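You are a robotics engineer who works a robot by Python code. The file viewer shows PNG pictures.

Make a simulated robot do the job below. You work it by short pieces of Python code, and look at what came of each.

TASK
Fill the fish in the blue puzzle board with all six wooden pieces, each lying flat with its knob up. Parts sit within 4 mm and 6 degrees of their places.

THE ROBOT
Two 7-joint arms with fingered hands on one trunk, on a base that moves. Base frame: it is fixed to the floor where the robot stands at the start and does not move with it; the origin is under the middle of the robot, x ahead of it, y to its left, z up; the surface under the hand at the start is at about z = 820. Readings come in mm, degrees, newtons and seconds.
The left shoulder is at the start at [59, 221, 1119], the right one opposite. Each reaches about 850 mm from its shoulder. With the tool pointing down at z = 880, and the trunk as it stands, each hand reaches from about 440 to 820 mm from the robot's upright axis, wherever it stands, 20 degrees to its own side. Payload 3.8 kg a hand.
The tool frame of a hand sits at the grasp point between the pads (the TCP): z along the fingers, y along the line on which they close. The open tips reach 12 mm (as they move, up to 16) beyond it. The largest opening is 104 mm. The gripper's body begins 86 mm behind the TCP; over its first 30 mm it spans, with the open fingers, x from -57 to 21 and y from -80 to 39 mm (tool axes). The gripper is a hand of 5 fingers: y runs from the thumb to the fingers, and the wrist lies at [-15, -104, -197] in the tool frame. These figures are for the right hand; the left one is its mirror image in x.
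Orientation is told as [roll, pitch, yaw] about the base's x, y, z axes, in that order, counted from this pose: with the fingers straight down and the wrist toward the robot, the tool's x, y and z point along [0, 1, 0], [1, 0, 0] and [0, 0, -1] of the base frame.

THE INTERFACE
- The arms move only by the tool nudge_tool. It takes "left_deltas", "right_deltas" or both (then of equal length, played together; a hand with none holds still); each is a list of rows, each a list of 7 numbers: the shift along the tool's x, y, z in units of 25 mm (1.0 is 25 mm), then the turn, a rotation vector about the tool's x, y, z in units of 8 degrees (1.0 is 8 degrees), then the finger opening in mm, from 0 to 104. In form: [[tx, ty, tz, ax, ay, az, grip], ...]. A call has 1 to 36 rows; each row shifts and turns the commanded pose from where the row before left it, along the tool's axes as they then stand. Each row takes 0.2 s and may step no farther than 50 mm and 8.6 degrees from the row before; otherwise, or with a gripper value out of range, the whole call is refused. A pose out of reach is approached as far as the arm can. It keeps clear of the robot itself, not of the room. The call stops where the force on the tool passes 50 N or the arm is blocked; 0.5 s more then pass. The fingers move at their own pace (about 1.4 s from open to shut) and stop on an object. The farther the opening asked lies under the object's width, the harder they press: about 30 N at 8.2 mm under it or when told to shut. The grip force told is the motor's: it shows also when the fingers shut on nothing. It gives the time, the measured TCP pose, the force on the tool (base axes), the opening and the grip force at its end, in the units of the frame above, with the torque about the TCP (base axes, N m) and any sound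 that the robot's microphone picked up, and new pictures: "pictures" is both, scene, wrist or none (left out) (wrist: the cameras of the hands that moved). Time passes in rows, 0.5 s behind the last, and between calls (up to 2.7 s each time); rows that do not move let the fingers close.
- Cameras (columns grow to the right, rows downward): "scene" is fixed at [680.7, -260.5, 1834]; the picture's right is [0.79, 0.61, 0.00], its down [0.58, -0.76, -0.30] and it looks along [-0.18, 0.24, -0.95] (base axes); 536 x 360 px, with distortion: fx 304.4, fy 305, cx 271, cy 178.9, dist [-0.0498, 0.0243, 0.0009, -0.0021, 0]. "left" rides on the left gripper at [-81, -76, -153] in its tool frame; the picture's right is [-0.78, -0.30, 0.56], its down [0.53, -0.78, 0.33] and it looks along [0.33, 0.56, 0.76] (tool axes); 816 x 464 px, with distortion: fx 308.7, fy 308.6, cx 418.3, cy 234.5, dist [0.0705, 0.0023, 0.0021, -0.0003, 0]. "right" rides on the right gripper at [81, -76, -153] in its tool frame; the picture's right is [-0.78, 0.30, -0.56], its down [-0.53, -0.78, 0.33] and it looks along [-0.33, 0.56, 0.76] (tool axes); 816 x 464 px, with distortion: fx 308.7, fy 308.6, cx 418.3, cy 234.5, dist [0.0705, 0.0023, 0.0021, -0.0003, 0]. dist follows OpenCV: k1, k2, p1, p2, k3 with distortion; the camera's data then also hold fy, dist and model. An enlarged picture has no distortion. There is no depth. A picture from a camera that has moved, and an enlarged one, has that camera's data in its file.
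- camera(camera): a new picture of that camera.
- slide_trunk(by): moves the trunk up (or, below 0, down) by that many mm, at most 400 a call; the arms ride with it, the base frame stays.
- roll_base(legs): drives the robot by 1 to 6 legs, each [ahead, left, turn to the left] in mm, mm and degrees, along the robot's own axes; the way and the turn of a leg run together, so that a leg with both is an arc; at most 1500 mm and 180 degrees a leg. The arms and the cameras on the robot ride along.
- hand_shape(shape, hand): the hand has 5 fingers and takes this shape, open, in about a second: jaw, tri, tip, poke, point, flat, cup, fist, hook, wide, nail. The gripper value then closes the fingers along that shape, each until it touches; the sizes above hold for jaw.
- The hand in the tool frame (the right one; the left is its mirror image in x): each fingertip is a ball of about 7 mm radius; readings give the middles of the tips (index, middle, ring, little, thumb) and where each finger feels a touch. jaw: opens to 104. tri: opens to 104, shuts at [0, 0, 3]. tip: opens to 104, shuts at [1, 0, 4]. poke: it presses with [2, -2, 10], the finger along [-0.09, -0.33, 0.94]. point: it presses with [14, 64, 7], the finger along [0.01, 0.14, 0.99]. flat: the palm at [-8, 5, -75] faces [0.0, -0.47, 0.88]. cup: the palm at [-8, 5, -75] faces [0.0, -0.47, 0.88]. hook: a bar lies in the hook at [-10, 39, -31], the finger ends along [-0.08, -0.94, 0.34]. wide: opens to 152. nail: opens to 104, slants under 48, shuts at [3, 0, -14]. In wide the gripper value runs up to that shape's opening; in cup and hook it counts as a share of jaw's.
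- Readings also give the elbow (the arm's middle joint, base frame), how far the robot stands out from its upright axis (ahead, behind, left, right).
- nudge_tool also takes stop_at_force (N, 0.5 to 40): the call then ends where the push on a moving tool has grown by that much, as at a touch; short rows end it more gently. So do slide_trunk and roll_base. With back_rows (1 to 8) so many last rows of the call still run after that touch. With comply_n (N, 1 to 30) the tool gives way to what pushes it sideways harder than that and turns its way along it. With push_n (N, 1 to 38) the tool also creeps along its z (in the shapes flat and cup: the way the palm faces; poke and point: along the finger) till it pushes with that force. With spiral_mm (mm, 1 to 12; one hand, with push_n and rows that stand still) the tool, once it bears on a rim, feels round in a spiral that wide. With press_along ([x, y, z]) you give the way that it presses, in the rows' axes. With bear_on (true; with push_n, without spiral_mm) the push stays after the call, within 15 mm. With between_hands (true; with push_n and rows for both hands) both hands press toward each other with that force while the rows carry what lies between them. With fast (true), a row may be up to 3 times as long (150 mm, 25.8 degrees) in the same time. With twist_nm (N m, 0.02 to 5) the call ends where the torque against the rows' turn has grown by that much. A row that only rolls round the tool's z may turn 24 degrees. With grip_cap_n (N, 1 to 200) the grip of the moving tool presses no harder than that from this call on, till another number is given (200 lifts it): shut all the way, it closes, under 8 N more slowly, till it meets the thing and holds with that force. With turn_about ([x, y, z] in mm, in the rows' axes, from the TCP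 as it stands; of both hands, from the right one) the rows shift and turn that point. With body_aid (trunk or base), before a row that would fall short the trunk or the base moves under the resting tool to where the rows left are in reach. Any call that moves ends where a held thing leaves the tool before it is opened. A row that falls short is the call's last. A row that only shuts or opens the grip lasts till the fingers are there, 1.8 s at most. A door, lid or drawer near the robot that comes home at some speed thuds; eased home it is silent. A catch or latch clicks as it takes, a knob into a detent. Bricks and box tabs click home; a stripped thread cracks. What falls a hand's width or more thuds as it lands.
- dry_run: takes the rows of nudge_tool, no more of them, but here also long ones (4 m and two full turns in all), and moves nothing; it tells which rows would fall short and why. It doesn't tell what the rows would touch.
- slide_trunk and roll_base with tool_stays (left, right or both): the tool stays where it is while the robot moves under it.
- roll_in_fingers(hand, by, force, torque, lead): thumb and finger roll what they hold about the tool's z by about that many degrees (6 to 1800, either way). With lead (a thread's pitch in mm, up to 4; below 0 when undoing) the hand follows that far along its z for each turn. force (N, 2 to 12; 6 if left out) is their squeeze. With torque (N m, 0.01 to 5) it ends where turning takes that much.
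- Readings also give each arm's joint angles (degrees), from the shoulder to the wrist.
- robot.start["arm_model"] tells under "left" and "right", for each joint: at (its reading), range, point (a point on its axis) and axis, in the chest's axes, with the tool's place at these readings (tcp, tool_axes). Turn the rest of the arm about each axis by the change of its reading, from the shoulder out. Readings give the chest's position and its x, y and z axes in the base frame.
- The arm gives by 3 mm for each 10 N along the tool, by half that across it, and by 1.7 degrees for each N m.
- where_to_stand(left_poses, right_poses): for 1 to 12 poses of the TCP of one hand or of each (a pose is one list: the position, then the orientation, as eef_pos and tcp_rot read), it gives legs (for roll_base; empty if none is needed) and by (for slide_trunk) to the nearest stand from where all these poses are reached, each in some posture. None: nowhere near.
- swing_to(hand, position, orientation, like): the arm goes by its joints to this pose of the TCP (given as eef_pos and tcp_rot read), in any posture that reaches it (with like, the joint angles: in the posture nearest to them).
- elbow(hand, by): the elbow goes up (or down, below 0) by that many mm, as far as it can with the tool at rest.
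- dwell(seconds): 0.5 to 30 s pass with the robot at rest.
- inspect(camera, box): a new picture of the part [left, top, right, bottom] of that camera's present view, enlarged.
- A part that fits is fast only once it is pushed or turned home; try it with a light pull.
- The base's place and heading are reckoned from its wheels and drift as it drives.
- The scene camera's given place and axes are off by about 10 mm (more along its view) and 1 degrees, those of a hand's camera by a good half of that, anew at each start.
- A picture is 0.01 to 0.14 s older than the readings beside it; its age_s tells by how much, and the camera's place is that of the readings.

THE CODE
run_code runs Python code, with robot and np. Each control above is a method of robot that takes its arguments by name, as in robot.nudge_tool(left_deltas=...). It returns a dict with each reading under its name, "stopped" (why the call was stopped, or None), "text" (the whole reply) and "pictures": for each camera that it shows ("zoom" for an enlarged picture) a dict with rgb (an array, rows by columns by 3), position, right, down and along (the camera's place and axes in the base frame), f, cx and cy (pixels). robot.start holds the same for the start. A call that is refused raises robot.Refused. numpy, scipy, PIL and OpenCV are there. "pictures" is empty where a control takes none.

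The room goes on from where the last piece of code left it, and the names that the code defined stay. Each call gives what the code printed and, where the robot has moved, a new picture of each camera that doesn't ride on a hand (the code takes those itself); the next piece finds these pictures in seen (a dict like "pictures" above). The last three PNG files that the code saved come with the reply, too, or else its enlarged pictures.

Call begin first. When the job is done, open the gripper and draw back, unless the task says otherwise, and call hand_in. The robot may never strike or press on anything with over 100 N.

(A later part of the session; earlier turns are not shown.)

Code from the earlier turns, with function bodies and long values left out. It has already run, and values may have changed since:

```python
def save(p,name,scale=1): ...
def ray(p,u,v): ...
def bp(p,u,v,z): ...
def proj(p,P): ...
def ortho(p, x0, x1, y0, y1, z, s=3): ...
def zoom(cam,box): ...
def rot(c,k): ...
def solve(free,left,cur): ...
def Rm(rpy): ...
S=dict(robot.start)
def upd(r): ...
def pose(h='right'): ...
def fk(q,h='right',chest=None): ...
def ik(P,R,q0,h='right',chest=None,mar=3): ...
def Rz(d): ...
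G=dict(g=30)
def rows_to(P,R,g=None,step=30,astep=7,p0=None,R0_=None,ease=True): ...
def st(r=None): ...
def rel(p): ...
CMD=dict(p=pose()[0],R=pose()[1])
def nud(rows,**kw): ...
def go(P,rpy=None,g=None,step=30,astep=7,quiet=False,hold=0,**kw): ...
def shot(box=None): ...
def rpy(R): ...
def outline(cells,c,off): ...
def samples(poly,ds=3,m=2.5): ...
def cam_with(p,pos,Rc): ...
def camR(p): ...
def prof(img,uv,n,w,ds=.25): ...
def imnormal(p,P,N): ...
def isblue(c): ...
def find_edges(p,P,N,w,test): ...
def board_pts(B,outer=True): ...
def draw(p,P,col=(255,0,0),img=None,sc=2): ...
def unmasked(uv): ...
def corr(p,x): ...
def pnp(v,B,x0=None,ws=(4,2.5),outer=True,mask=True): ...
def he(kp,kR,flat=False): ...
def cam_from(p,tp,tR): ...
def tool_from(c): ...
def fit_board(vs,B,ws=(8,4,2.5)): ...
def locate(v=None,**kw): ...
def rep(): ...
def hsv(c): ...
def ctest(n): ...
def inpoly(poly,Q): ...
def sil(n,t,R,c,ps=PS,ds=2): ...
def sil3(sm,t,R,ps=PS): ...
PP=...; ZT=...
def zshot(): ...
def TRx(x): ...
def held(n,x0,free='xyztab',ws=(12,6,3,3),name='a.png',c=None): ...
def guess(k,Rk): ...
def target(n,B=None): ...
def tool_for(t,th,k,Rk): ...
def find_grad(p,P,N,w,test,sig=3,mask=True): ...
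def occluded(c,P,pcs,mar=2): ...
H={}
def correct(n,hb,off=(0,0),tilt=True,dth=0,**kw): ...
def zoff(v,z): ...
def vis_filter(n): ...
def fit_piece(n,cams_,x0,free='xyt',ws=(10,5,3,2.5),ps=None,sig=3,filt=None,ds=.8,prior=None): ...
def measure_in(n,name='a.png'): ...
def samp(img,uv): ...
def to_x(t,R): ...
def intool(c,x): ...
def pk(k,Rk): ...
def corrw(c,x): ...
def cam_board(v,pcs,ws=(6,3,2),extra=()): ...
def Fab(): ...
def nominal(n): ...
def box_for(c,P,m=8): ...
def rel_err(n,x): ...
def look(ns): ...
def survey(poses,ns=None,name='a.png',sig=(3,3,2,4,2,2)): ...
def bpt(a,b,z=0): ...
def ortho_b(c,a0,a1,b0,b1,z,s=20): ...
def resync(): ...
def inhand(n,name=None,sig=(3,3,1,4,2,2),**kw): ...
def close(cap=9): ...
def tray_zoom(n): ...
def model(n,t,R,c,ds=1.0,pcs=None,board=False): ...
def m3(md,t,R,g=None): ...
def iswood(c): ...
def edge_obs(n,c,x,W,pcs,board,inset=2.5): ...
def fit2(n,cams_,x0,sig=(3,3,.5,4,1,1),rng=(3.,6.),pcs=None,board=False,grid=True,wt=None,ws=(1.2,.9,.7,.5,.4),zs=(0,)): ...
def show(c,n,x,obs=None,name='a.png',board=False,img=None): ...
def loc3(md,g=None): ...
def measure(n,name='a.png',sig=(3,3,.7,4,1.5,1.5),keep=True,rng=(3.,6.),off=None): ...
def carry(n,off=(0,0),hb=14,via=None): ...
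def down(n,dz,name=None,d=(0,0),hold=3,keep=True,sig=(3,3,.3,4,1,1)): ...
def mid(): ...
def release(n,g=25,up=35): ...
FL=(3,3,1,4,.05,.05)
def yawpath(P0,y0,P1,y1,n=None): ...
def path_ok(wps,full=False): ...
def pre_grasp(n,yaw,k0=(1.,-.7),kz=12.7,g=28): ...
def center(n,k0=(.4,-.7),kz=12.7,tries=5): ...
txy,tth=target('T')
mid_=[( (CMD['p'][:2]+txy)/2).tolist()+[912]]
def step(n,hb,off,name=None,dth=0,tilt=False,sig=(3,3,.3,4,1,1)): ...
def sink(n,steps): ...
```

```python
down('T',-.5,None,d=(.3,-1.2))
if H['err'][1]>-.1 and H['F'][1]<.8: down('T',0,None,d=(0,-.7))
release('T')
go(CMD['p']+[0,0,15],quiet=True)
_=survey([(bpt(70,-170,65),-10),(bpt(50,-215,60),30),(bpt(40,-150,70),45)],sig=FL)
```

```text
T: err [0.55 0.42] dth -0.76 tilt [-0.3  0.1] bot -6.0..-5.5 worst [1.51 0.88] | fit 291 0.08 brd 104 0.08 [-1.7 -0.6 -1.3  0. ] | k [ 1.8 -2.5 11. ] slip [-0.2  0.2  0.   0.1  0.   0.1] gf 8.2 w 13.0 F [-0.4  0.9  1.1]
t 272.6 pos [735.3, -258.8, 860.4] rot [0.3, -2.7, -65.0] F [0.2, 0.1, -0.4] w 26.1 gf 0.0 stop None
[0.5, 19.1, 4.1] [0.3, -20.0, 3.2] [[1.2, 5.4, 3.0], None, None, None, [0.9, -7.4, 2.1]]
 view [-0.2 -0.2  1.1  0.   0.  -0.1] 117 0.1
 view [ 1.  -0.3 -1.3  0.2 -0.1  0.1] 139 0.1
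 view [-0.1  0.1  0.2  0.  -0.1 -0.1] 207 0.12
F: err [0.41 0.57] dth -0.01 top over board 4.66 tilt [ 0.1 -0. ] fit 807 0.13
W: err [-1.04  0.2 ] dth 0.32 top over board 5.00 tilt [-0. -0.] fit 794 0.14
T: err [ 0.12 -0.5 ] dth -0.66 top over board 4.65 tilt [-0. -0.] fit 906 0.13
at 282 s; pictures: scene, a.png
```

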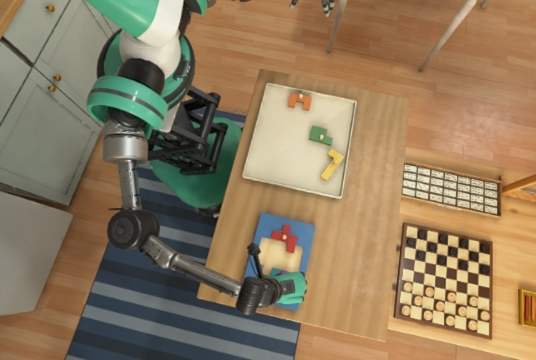

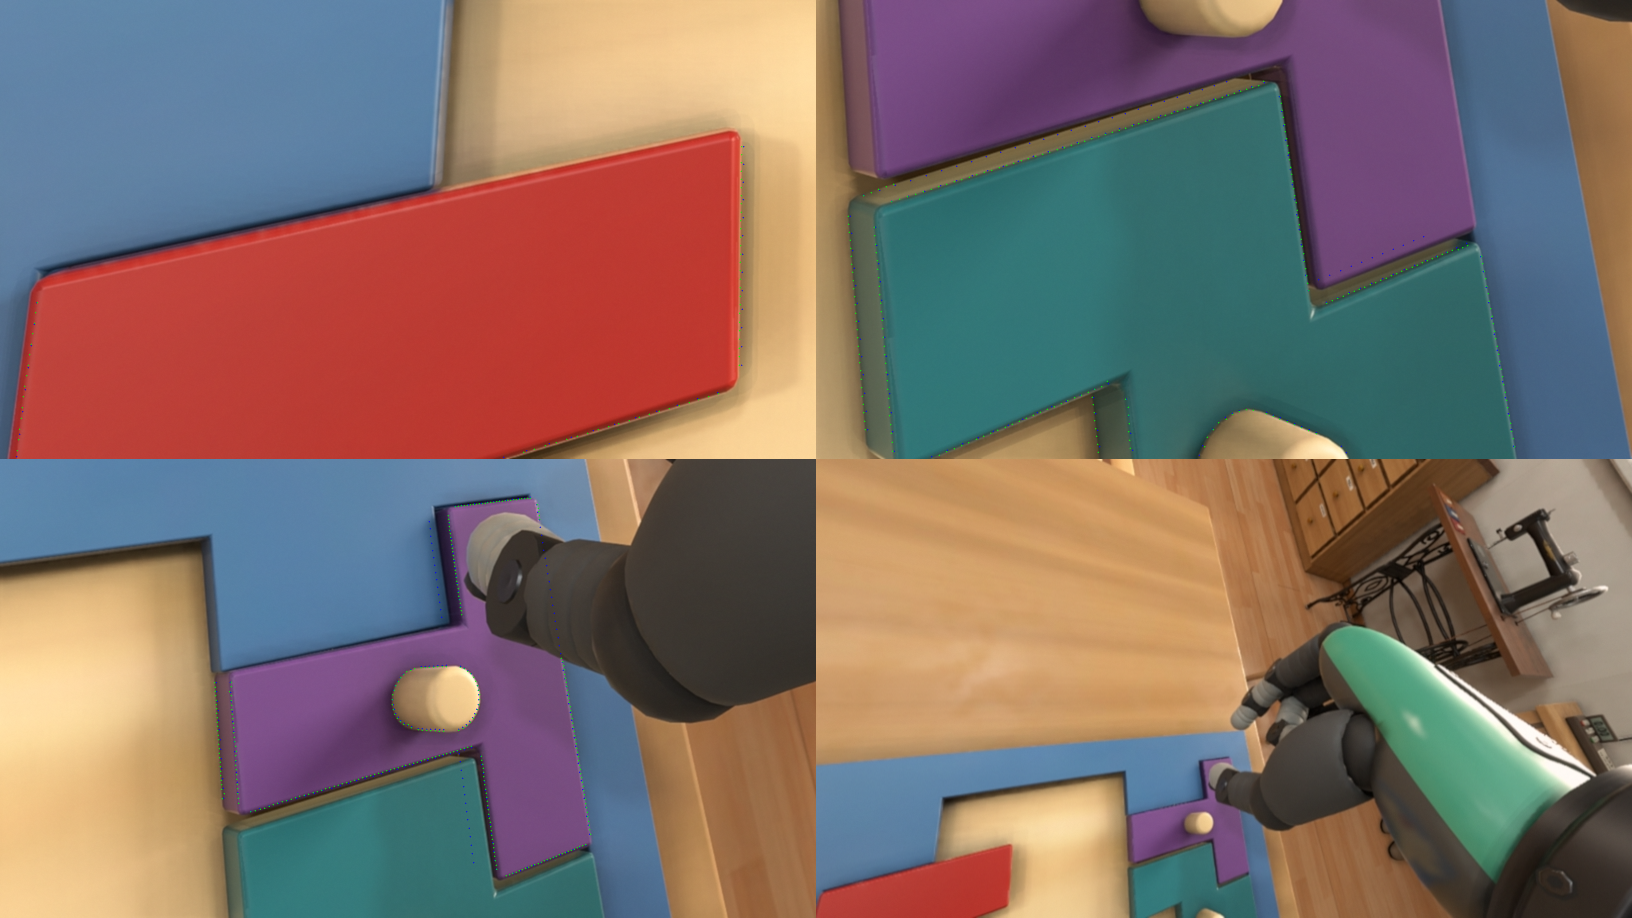

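```python
L0=np.array([*PP['L'][:2],915.]); txy,tth=target('L'); L1=np.r_[txy,915]
for yp in (-45,-60,-75,-90,-110):
    wps=yawpath(CMD['p'],45,L0,yp)+[(L0-[0,0,60],yp),(L0,yp)]+yawpath(L0,yp,L1,yp+114)+[(L1-[0,0,55],yp+114)]
    print(yp,path_ok(wps)[:300])
```

```text
-45 every row is in reach
-60 every row is in reach
-75 right hand would fall short: row 4, 5, 6 (row 4: the arm is stretched; short by 13.0 mm and 3.0 degrees; another posture of the arm reaches the last pose; with body_aid the robot looks for a place from which the rows are in reach)
-90 right hand would fall short: row 6, 7, 8, 9 (row 6: the arm is stretched; short by 38.0 mm and 13.0 degrees; another posture of the arm reaches the last pose; with body_aid the robot looks for a place from which the rows are in reach)
-110 right hand would fall short: row 6, 7, 8, 9 (row 6: the arm is stretched; short by 66.0 mm and 24.0 degrees; another posture of the arm reaches the last pose; with body_aid the robot looks for a place from which the rows are in reach)
at 282 s; pictures: scene
```

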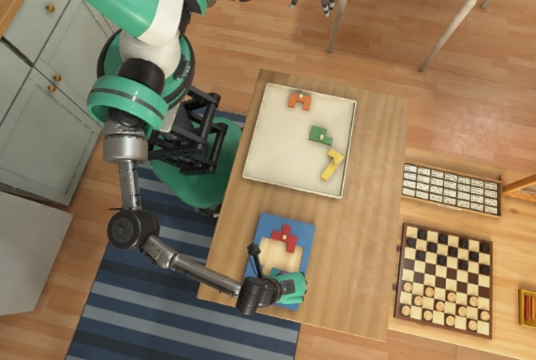

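```python
yp=30; Lm=np.array([490,90,915.])
wps=yawpath(CMD['p'],45,L0,yp)+[(L0-[0,0,60],yp),(L0,yp)]+yawpath(L0,yp,Lm,yp+114)+[(Lm-[0,0,60],yp+114),(Lm,yp+114)]+yawpath(Lm,yp+114,Lm,-15)+[(Lm-[0,0,60],-15),(Lm,-15),(L1,-15),(L1-[0,0,55],-15)]
ok=path_ok(wps); print(ok)
if ok.startswith('every'):
    go([*CMD['p'][:2],920],quiet=True); go(L0,yp); pre_grasp('L',yp,k0=(.4,-.7))
```

```text
every row is in reach
t 287.0 pos [641.8, 172.5, 912.5] rot [0.0, 0.3, 30.1] F [0.4, 0.0, -0.8] w 26.1 gf 0.0 stop None
L [641.2 175.4 841.5 -90.2   0.   -0. ] k [ 2.04 -1.41 40.77] tilt [-0.02 -0.32] yaw -120.28 409 0.07
L [641.  174.2 841.9 -90.2   0.    0. ] k [ 0.36 -0.9  21.19] tilt [-0.02 -0.3 ] yaw -120.35 351 0.06
L [640.5 174.8 842.2 -90.3   0.    0. ] k [ 0.54 -0.73 12.75] tilt [-0.02 -0.29] yaw -120.36 327 0.06
t 291.9 pos [641.5, 174.7, 854.9] rot [0.0, 0.3, 30.1] F [-0.1, 0.7, 0.0] w 29.5 gf 0.0 stop None
[0.5, 20.8, 3.9] [0.6, -21.3, 2.7]
at 292 s; pictures: scene, a.png
```

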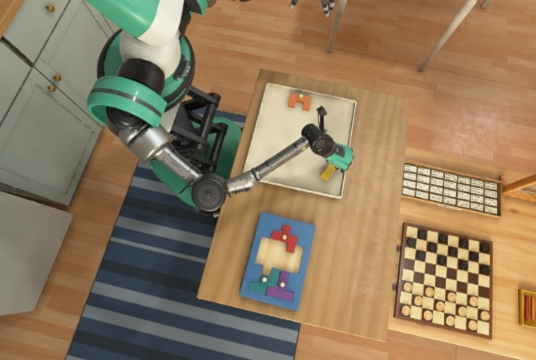

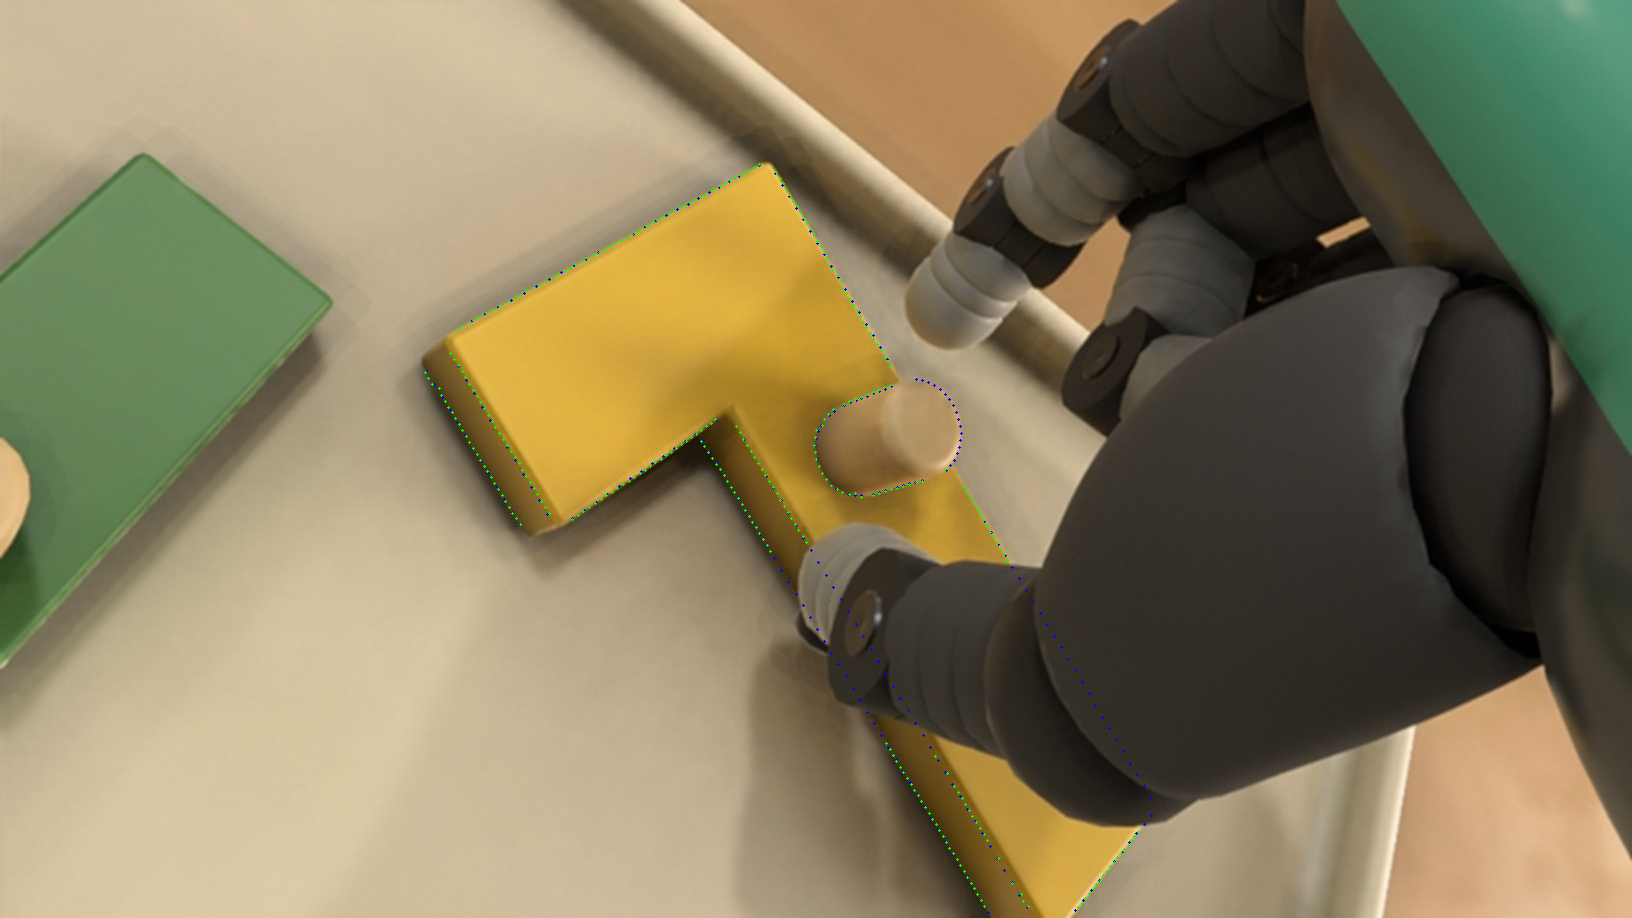

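```python
def set_down(n,xy,th,y0):
    go([*CMD['p'][:2],905],step=10,quiet=True)
    P_,R_=tool_for([*xy,ZT+6],th,H['k'],H['Rk'])
    go([P_[0],P_[1],905],R_,step=20,astep=5,quiet=True); go(P_,R_,step=8,hold=3,quiet=True); x=inhand(n)
    for dz in (3,1.5,1,1,1,1):
        r=go(CMD['p']+[0,0,-dz],step=1.5,hold=4,quiet=True); print(S['right_eef_pos'],S['right_mean force'])
        if r['stopped'] or S['right_mean force'][2]>.8: break
    x=inhand(n,'a.png'); PP[n]=[x[0],x[1],x[3]]; print(x.round(1))
    G['g']=28; nud([[0,0,0,0,0,0,gg] for gg in (8,11,14,17,20,24,28,28,28)]); st()
    go(CMD['p']+[0,0,40],step=8,quiet=True)
close(); r=go(CMD['p']+[0,0,20],step=5,hold=3); inhand('L','b.png')
if S['right_grip_width']>9 and not r['stopped']: set_down('L',(490,90),23.3,yp)
```

```text
t 297.6 pos [641.4, 175.4, 875.7] rot [0.0, 0.3, 30.1] F [0.9, -1.1, -1.1] w 12.2 gf 9.2 stop None
k [ 0.99 -1.43 12.49] tilt [-0.09  0.26] yaw -117.12 383 0.08 gf 9.2 w 12.2 tips [1.1, 11.0, 2.7] [-0.1, -12.3, 2.5] [[1.2, 5.6, 2.8], None, None, None, [0.7, -5.7, 1.9]]
k [ 1.37 -1.53 12.48] tilt [-0.67  0.46] yaw -118.46 381 0.05 gf 8.6 w 12.1 tips [1.1, 11.0, 2.7] [1.2, -12.4, 2.4] [[1.6, 6.6, 3.0], None, None, None, [1.2, -6.4, 2.2]]
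[492.4, 91.8, 857.0] [0.1, -0.01, -0.47]
[491.7, 90.7, 856.3] [0.09, -0.07, -0.13]
[491.8, 90.7, 855.8] [-0.02, -0.09, 2.01]
k [ 1.49 -1.56 12.39] tilt [-0.17  0.73] yaw -119.64 382 0.04 gf 8.7 w 11.4 tips [1.1, 11.0, 2.7] [0.2, -11.8, 2.2] [[1.0, 6.3, 2.8], None, None, None, [1.0, -6.2, 2.5]]
[491.9  88.6 843.4  20.6  -0.5   0.1]
t 312.7 pos [492.2, 90.7, 854.0] rot [0.3, -0.6, 140.2] F [-0.5, -0.3, 0.3] w 29.8 gf 0.0 stop None
at 315 s; pictures: scene, b.png, a.png
```

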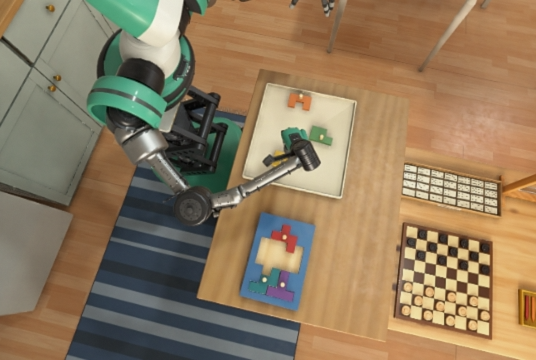

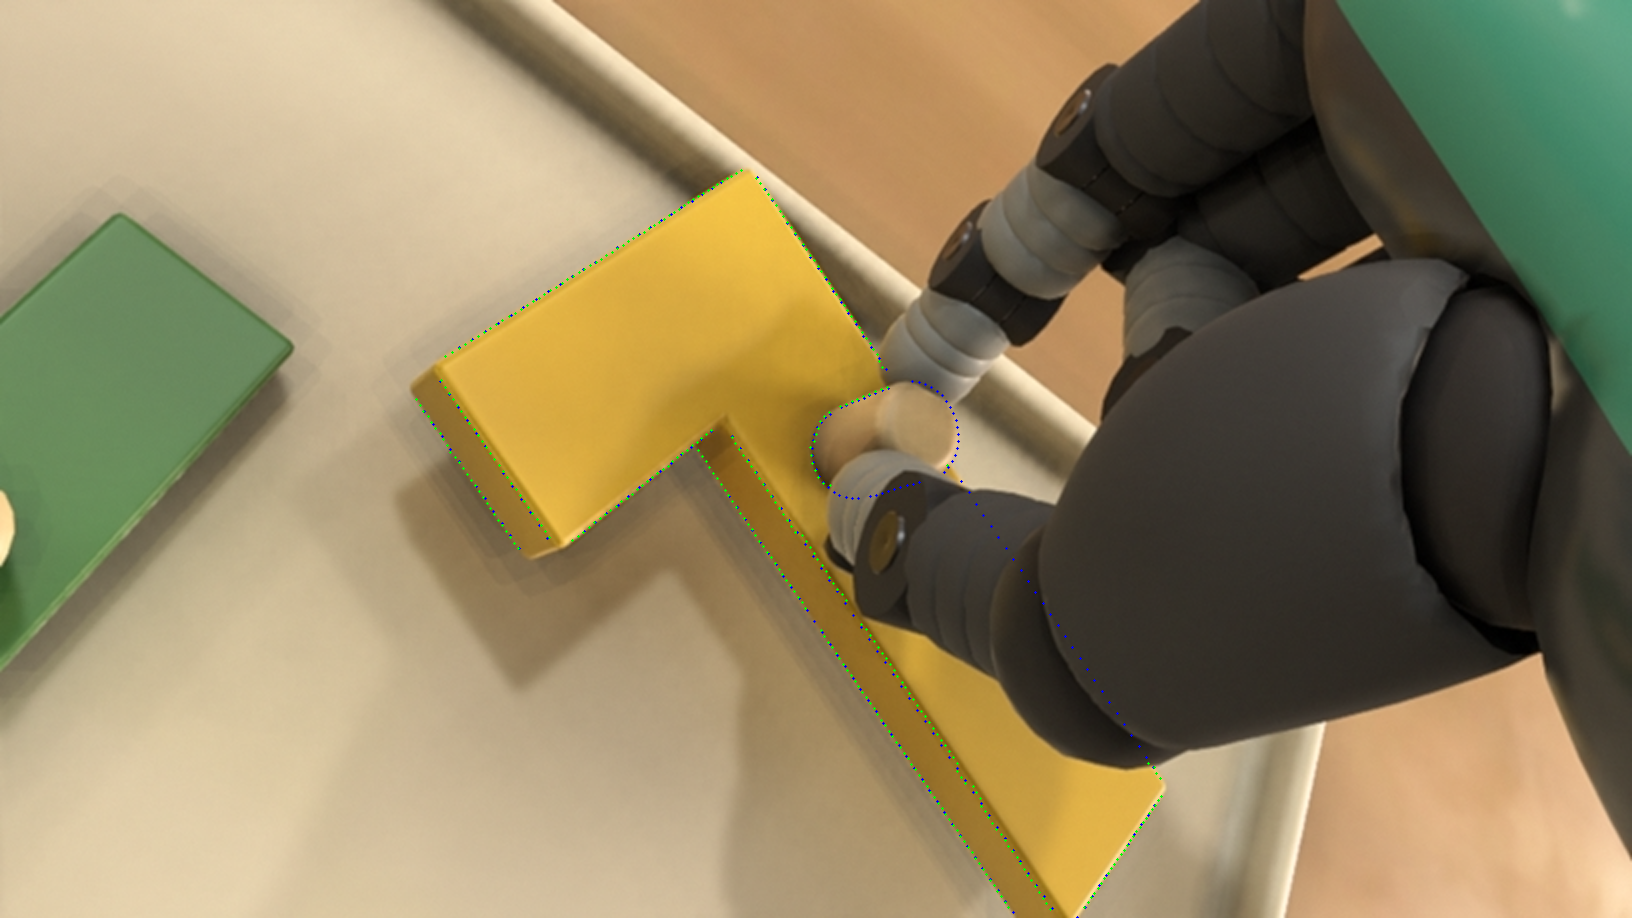

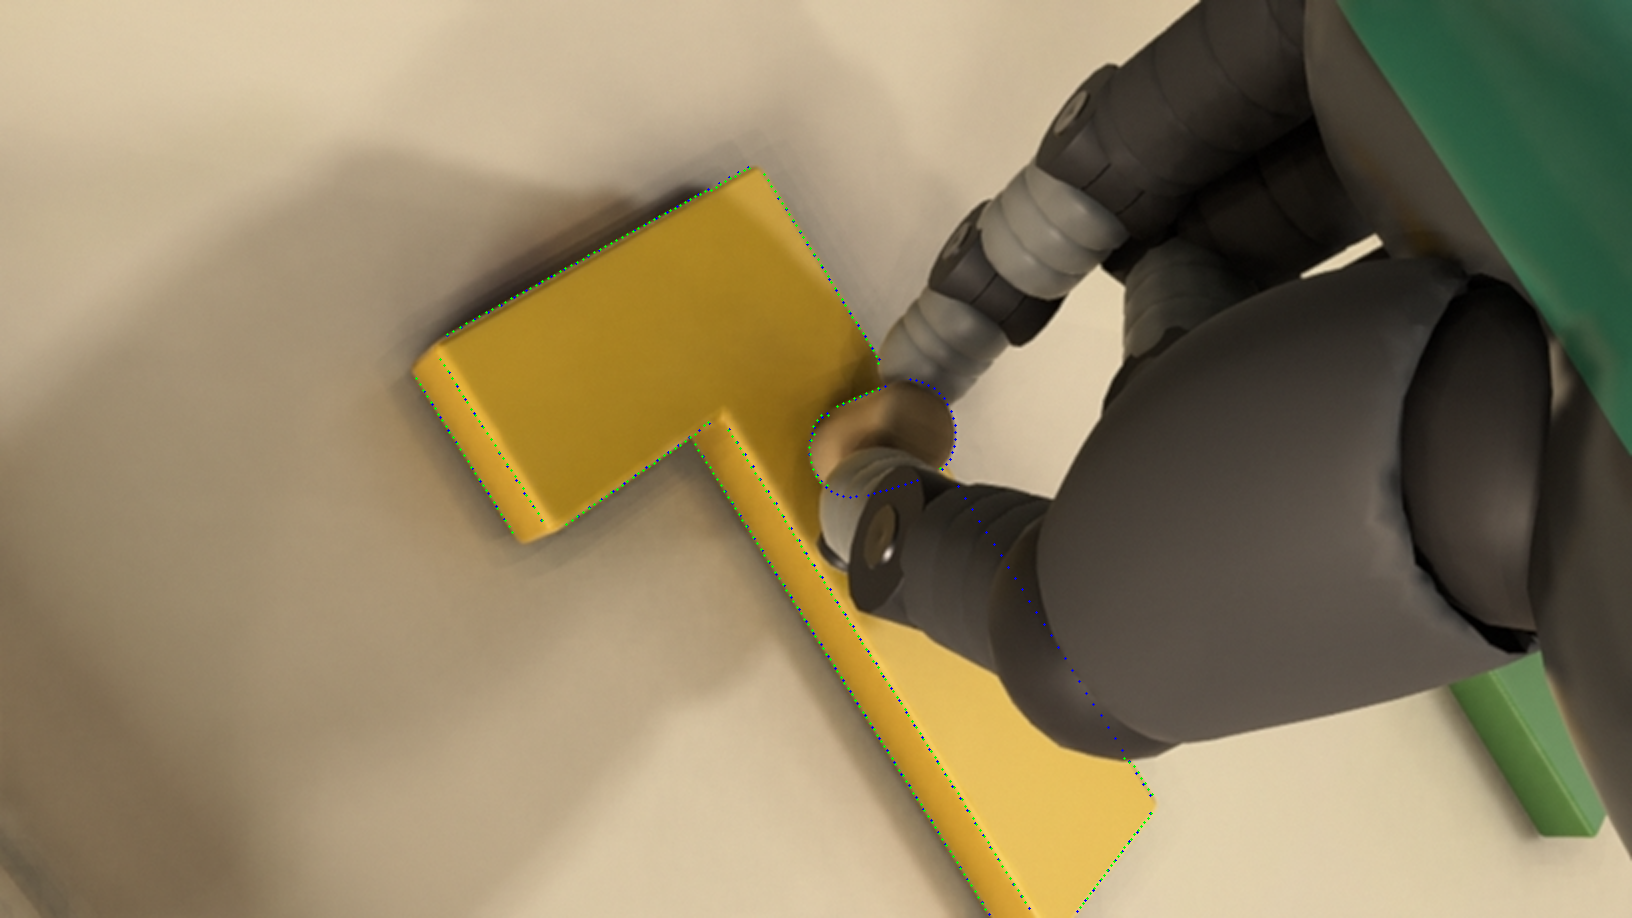

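```python
ZB=[280,180,510,410]
go([490,90,915],quiet=True); go([490,90,915],60,quiet=True); go([490,90,915],-15)
pre_grasp('L',-15,k0=(.4,-.7))
```

```text
t 321.4 pos [492.2, 89.6, 914.5] rot [-0.1, 0.2, -15.2] F [0.1, 0.0, -0.5] w 29.7 gf 0.0 stop None
L [490.5  91.2 841.1  20.7   0.    0. ] k [ 1.69 -4.88 41.85] tilt [-0.3  -0.26] yaw 35.63 384 0.09
L [492.4  91.6 842.2  20.8   0.    0. ] k [ 0.6  -0.27 20.27] tilt [-0.32 -0.28] yaw 35.69 370 0.07
L [490.2  91.8 841.   20.8   0.    0. ] k [ 1.04  0.02 13.08] tilt [-0.33 -0.29] yaw 35.71 340 0.07
L [491.9  91.1 842.4  20.7   0.    0. ] k [ 0.09 -0.82 12.76] tilt [-0.33 -0.29] yaw 35.73 340 0.06
t 327.1 pos [492.8, 90.9, 855.2] rot [-0.3, 0.3, -15.0] F [-0.2, -0.6, 1.4] w 29.7 gf 0.0 stop None
[-0.3, 20.5, 4.0] [-0.5, -22.1, 3.4]
at 327 s; pictures: scene, a.png
```

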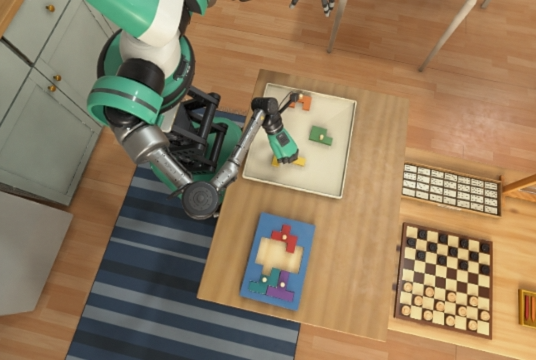

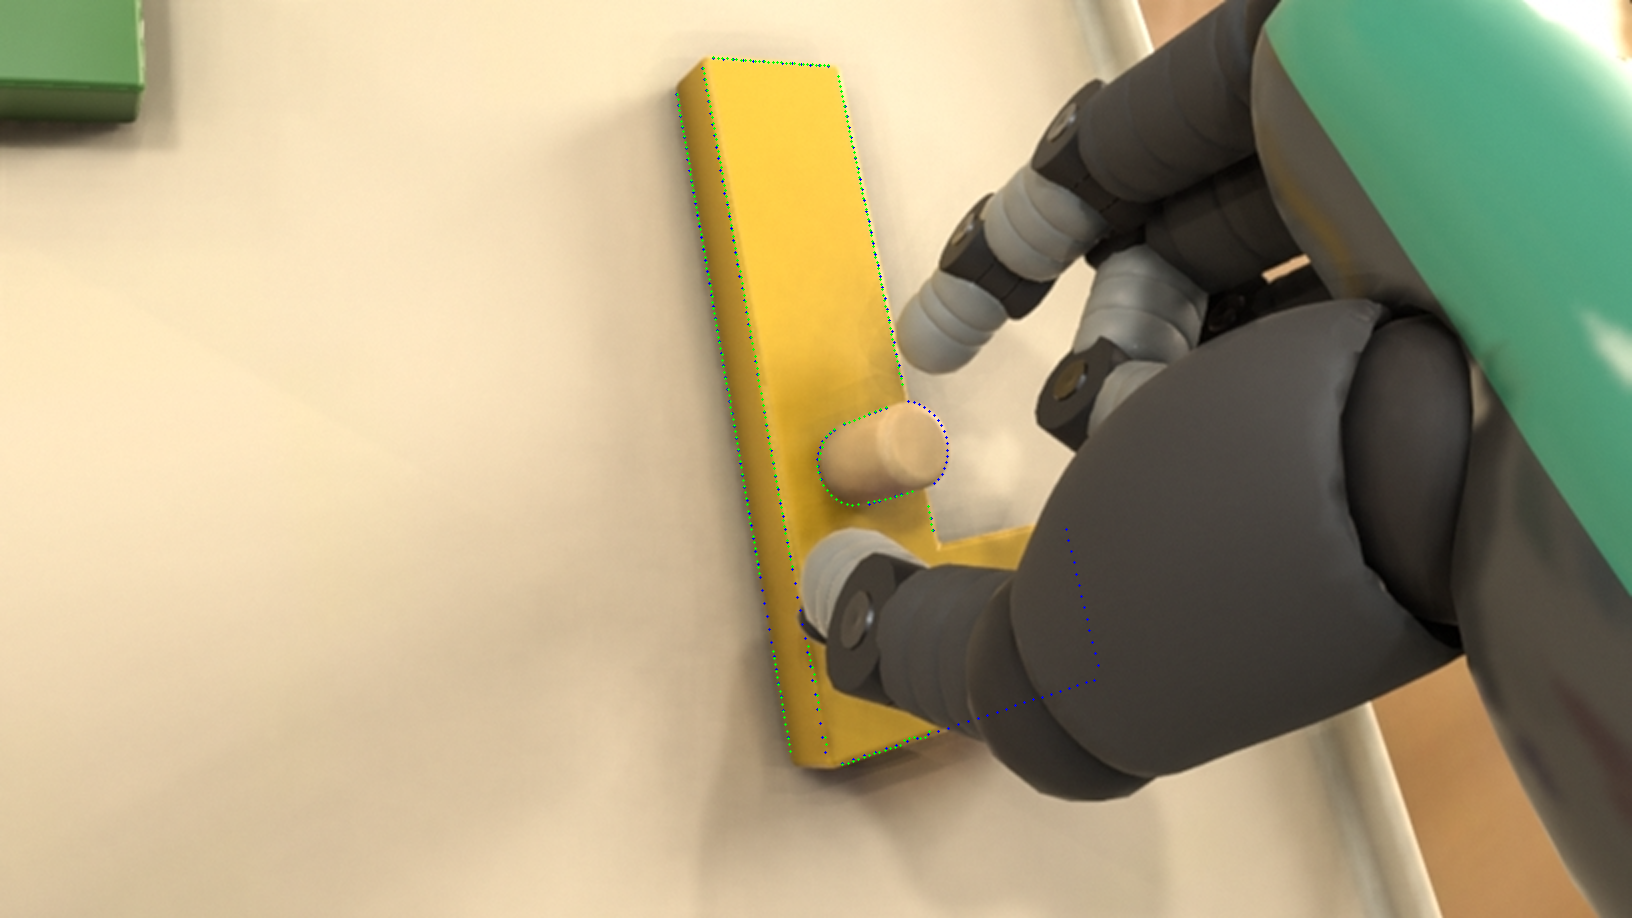

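```python
close(); r=go(CMD['p']+[0,0,20],step=5,hold=3); inhand('L','b.png')
if S['right_grip_width']>9 and not r['stopped'] and carry('L',(-1.8,3),hb=16):
    measure('L',None); correct('L',8,off=H['off']); measure('L')
```

```text
t 333.0 pos [492.2, 90.8, 874.1] rot [-0.3, 0.3, -14.9] F [0.7, -0.4, -0.5] w 14.8 gf 8.9 stop None
k [-0.17 -0.98 12.08] tilt [-1.41  0.31] yaw 37.33 336 0.06 gf 8.9 w 14.8 tips [0.0, 11.2, 2.9] [0.1, -12.4, 1.9] [[-0.1, 6.0, 3.3], None, None, None, [-1.5, -5.3, 1.2]]
[ 683.9 -214.6  882.3] [ -1.4  -0.3 -14. ]
every row is in reach
t 340.8 pos [686.9, -215.5, 881.9] rot [-1.3, -0.4, -14.4] F [0.3, 0.0, 0.7] w 11.3 gf 9.5 stop None
L: err [-1.39  2.82] dth 4.09 tilt [2.1 3.4] bot 12.5..18.0 worst [3.47 4.92] | fit 270 0.10 brd 167 0.09 [-1.   0.4 -0.2  0.1] | k [-0.2 -1.9 11.7] slip [-0.9  0.2  0.3  4.4  2.   3.6] gf 9.5 w 11.3 F [-0.1  0.1 -0.4]
L: err [-1.54  4.11] dth -3.10 tilt [-0.8  2.1] bot 3.9..8.3 worst [1.96 3.42] | fit 356 0.12 brd 151 0.11 [ 0.3 -1.  -0.5  0.2] | k [ 1.1 -1.9 12. ] slip [ 0.4  1.2 -0.3 -3.6 -0.8  1.9] gf 8.7 w 11.1 F [-0.1  0.  -0.5]
at 342 s; pictures: scene, b.png, a.png
```

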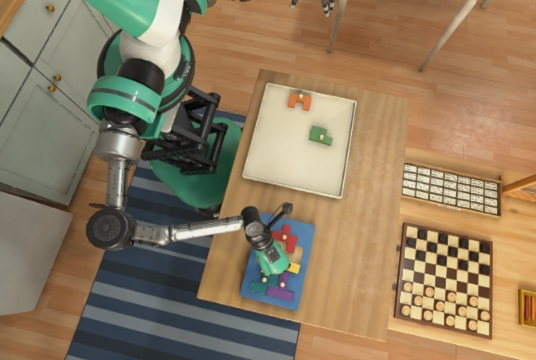

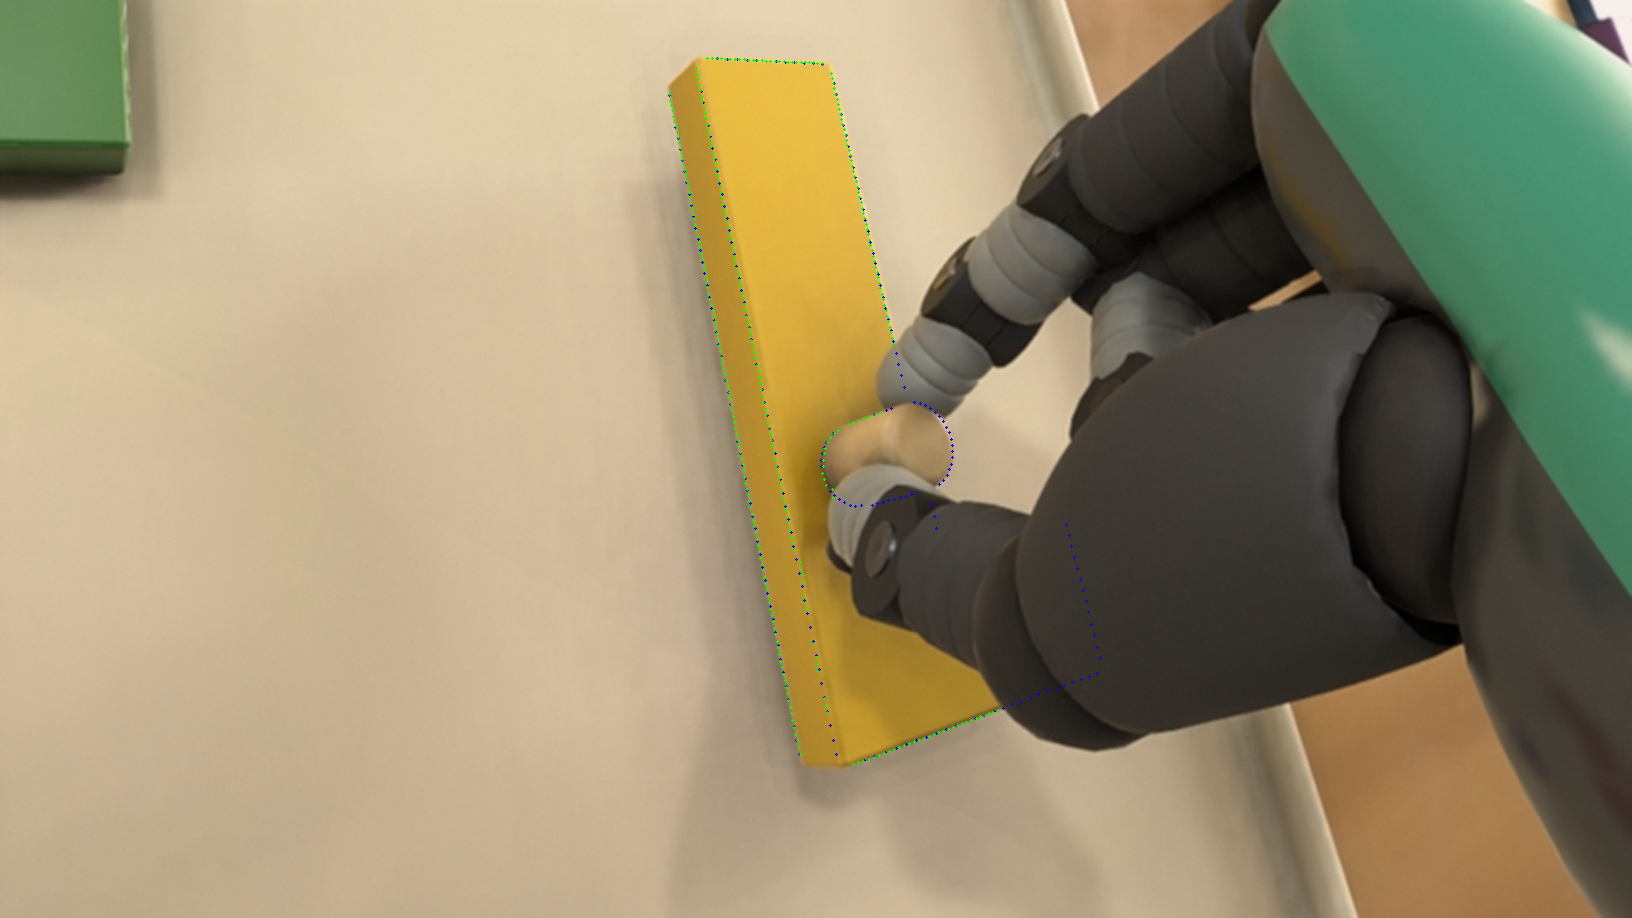

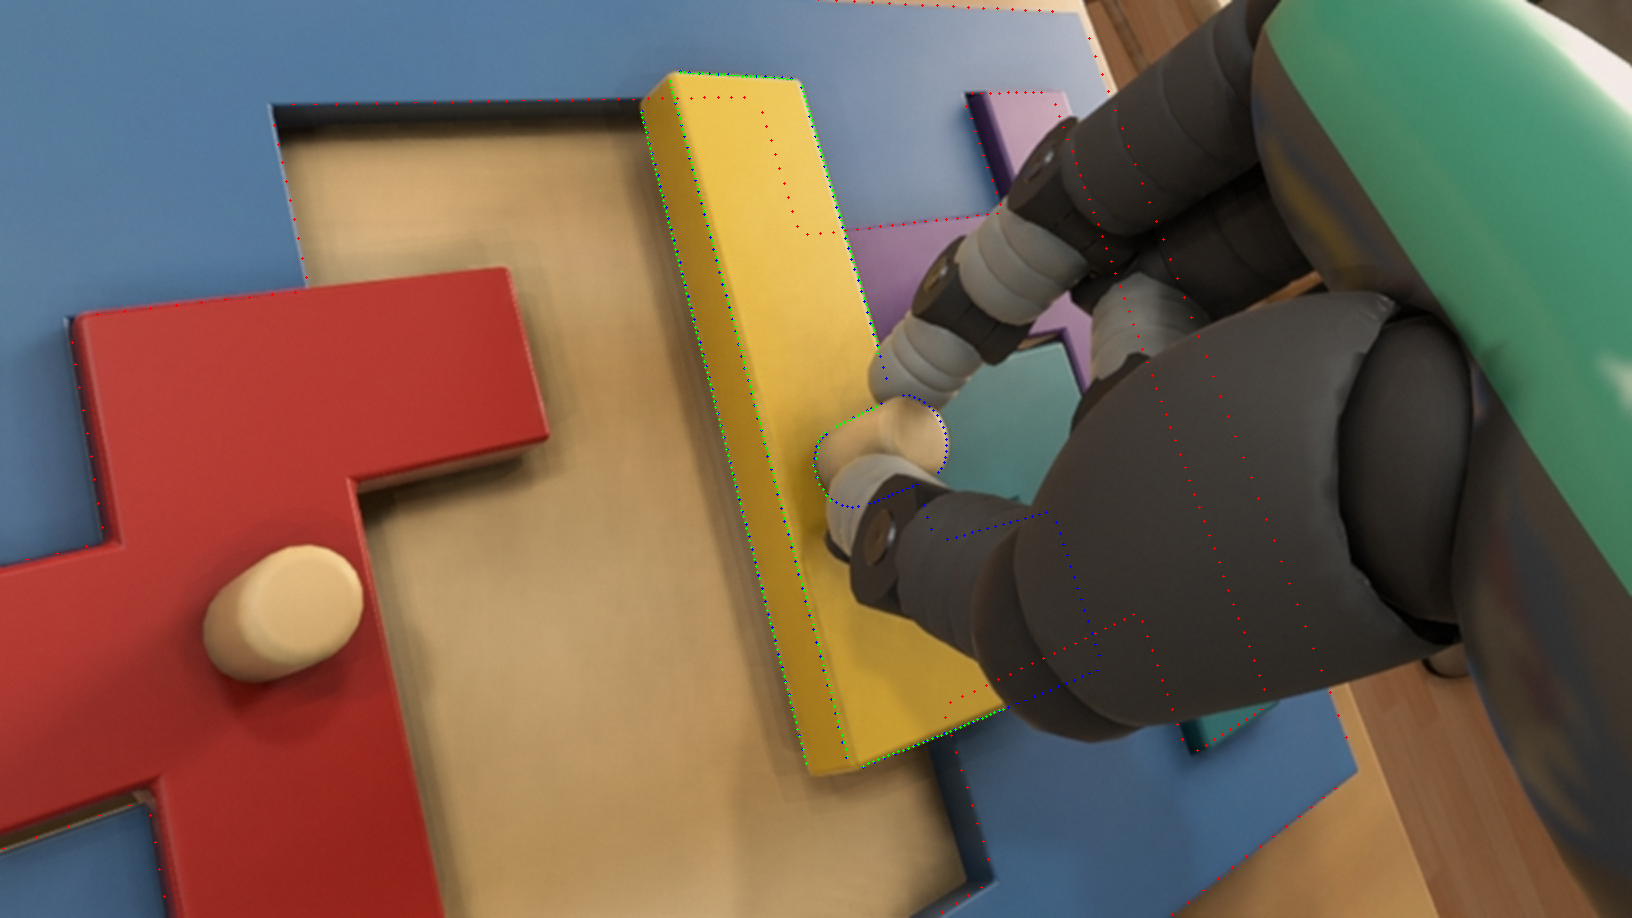

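```python
measure('L',None,sig=(3,3,1,4,3,3))
for i in range(3):
    correct('L',9,off=H['off']); measure('L',sig=(3,3,1,4,3,3))
print(S['right_tcp_rot'],S['right_fingertips'],S['right_touch'])
```

```text
L: err [-1.53  4.14] dth -3.15 tilt [-0.8  2.2] bot 3.8..8.4 worst [1.98 3.49] | fit 356 0.13 brd 152 0.12 [ 0.3 -0.9 -0.5  0.2] | k [ 1.1 -1.9 12. ] slip [ 0.   0.   0.  -0.  -0.   0.1] gf 8.7 w 11.1 F [-0.1  0.  -0.5]
L: err [-2.36  3.6 ] dth -0.42 tilt [-0.2 -0.1] bot 9.4..9.7 worst [0.86 0.9 ] | fit 355 0.09 brd 158 0.10 [-0.4 -0.4 -1.8  0.1] | k [ 1.  -1.9 12.1] slip [ 0.  -0.1 -0.1 -0.1  0.  -0.1] gf 9.4 w 11.1 F [ 0.  -0.1  0.2]
L: err [-1.59  2.71] dth 0.01 tilt [0.2 0.4] bot 8.5..9.3 worst [0.22 0.3 ] | fit 356 0.09 brd 157 0.10 [ 0.8 -0.7 -0.9 -0. ] | k [ 1.  -1.9 12.1] slip [-0.  0.  0. -0. -0.  0.] gf 9.3 w 11.1 F [-0.  -0.1 -0.7]
L: err [-0.95  3.31] dth 0.05 tilt [ 0.1 -0.3] bot 9.0..9.7 worst [0.89 0.37] | fit 355 0.10 brd 158 0.11 [-0.5  0.3 -0.4 -0. ] | k [ 1.  -1.9 12.1] slip [-0.  0. -0.  0.  0. -0.] gf 9.2 w 11.1 F [-0.1  0.  -0.4]
[-0.9, -6.2, -14.7] [[1.3, 12.0, 4.3], [-7.8, -3.0, -58.6], [-25.0, -5.4, -66.3], [-36.5, -4.5, -70.8], [0.7, -11.8, 1.1]] [[0.8, 7.0, 4.2], None, None, None, [0.0, -4.7, 2.6]]
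at 345 s; pictures: scene, a.png
```

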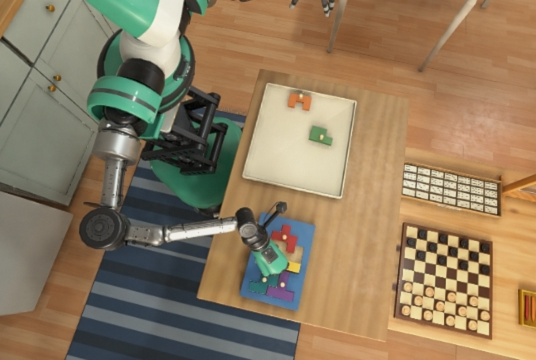

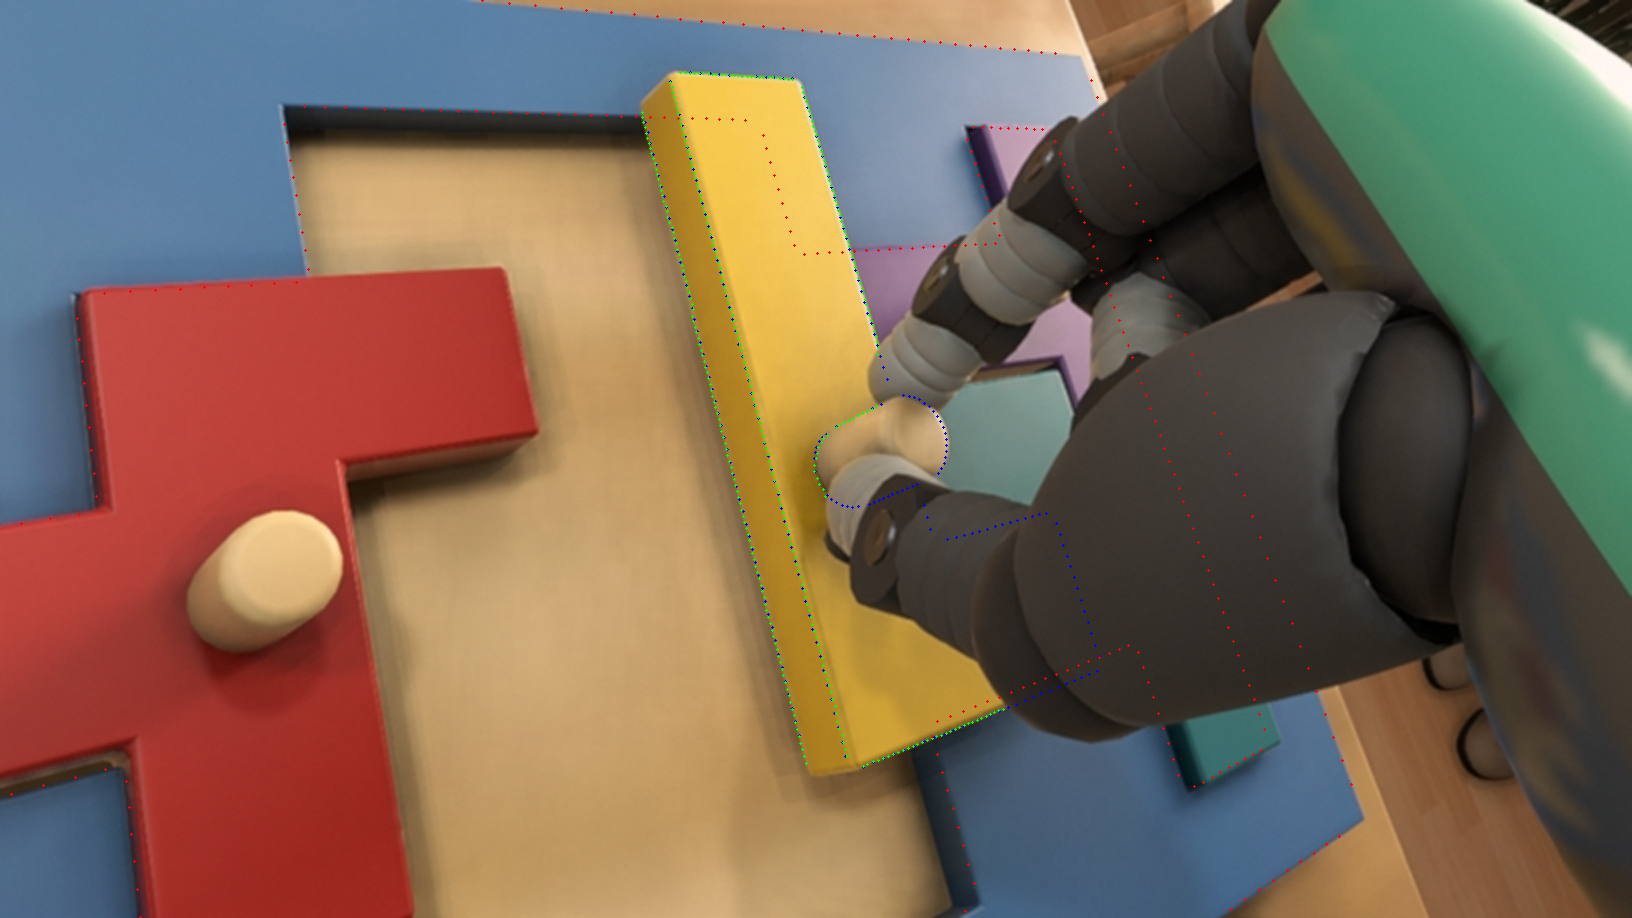

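```python
step('L',5.5,(-1.8,3.5)); step('L',2.4,(-1.8,3.5))
if H['F'][2]<1 and H['high']<3.8:
    step('L',2,(.2,3.5))
    for i in range(3):
        if abs(H['err'][0]+.25)<.3 and abs(H['dth'])<.7: break
        step('L',2,(-.25,3.5))
    sink('L',(2,1.5,2,2,1.2,1))
```

```text
L: err [-2.18  2.9 ] dth -3.22 tilt [ 0.2 -1.2] bot 4.4..6.9 worst [2.69 4.53] | fit 356 0.10 brd 162 0.11 [ 0.3 -0.9 -1.2  0.2] | k [ 1.5 -2.  12. ] slip [ 0.   0.5  0.  -3.2  0.1 -0.9] gf 8.5 w 10.9 F [ 0.1  0.3 -0.7]
L: err [-1.19  3.33] dth -0.00 tilt [ 0.3 -1.3] bot 1.4..4.1 worst [0.62 0.18] | fit 357 0.10 brd 163 0.10 [ 0.5  0.1 -0.8  0. ] | k [ 1.5 -2.  12. ] slip [-0.  -0.  -0.   0.1  0.  -0.1] gf 8.5 w 10.9 F [ 0.3  0.  -0.5]
at 348 s; pictures: scene, 614_zoom.png, 617_zoom.png
```

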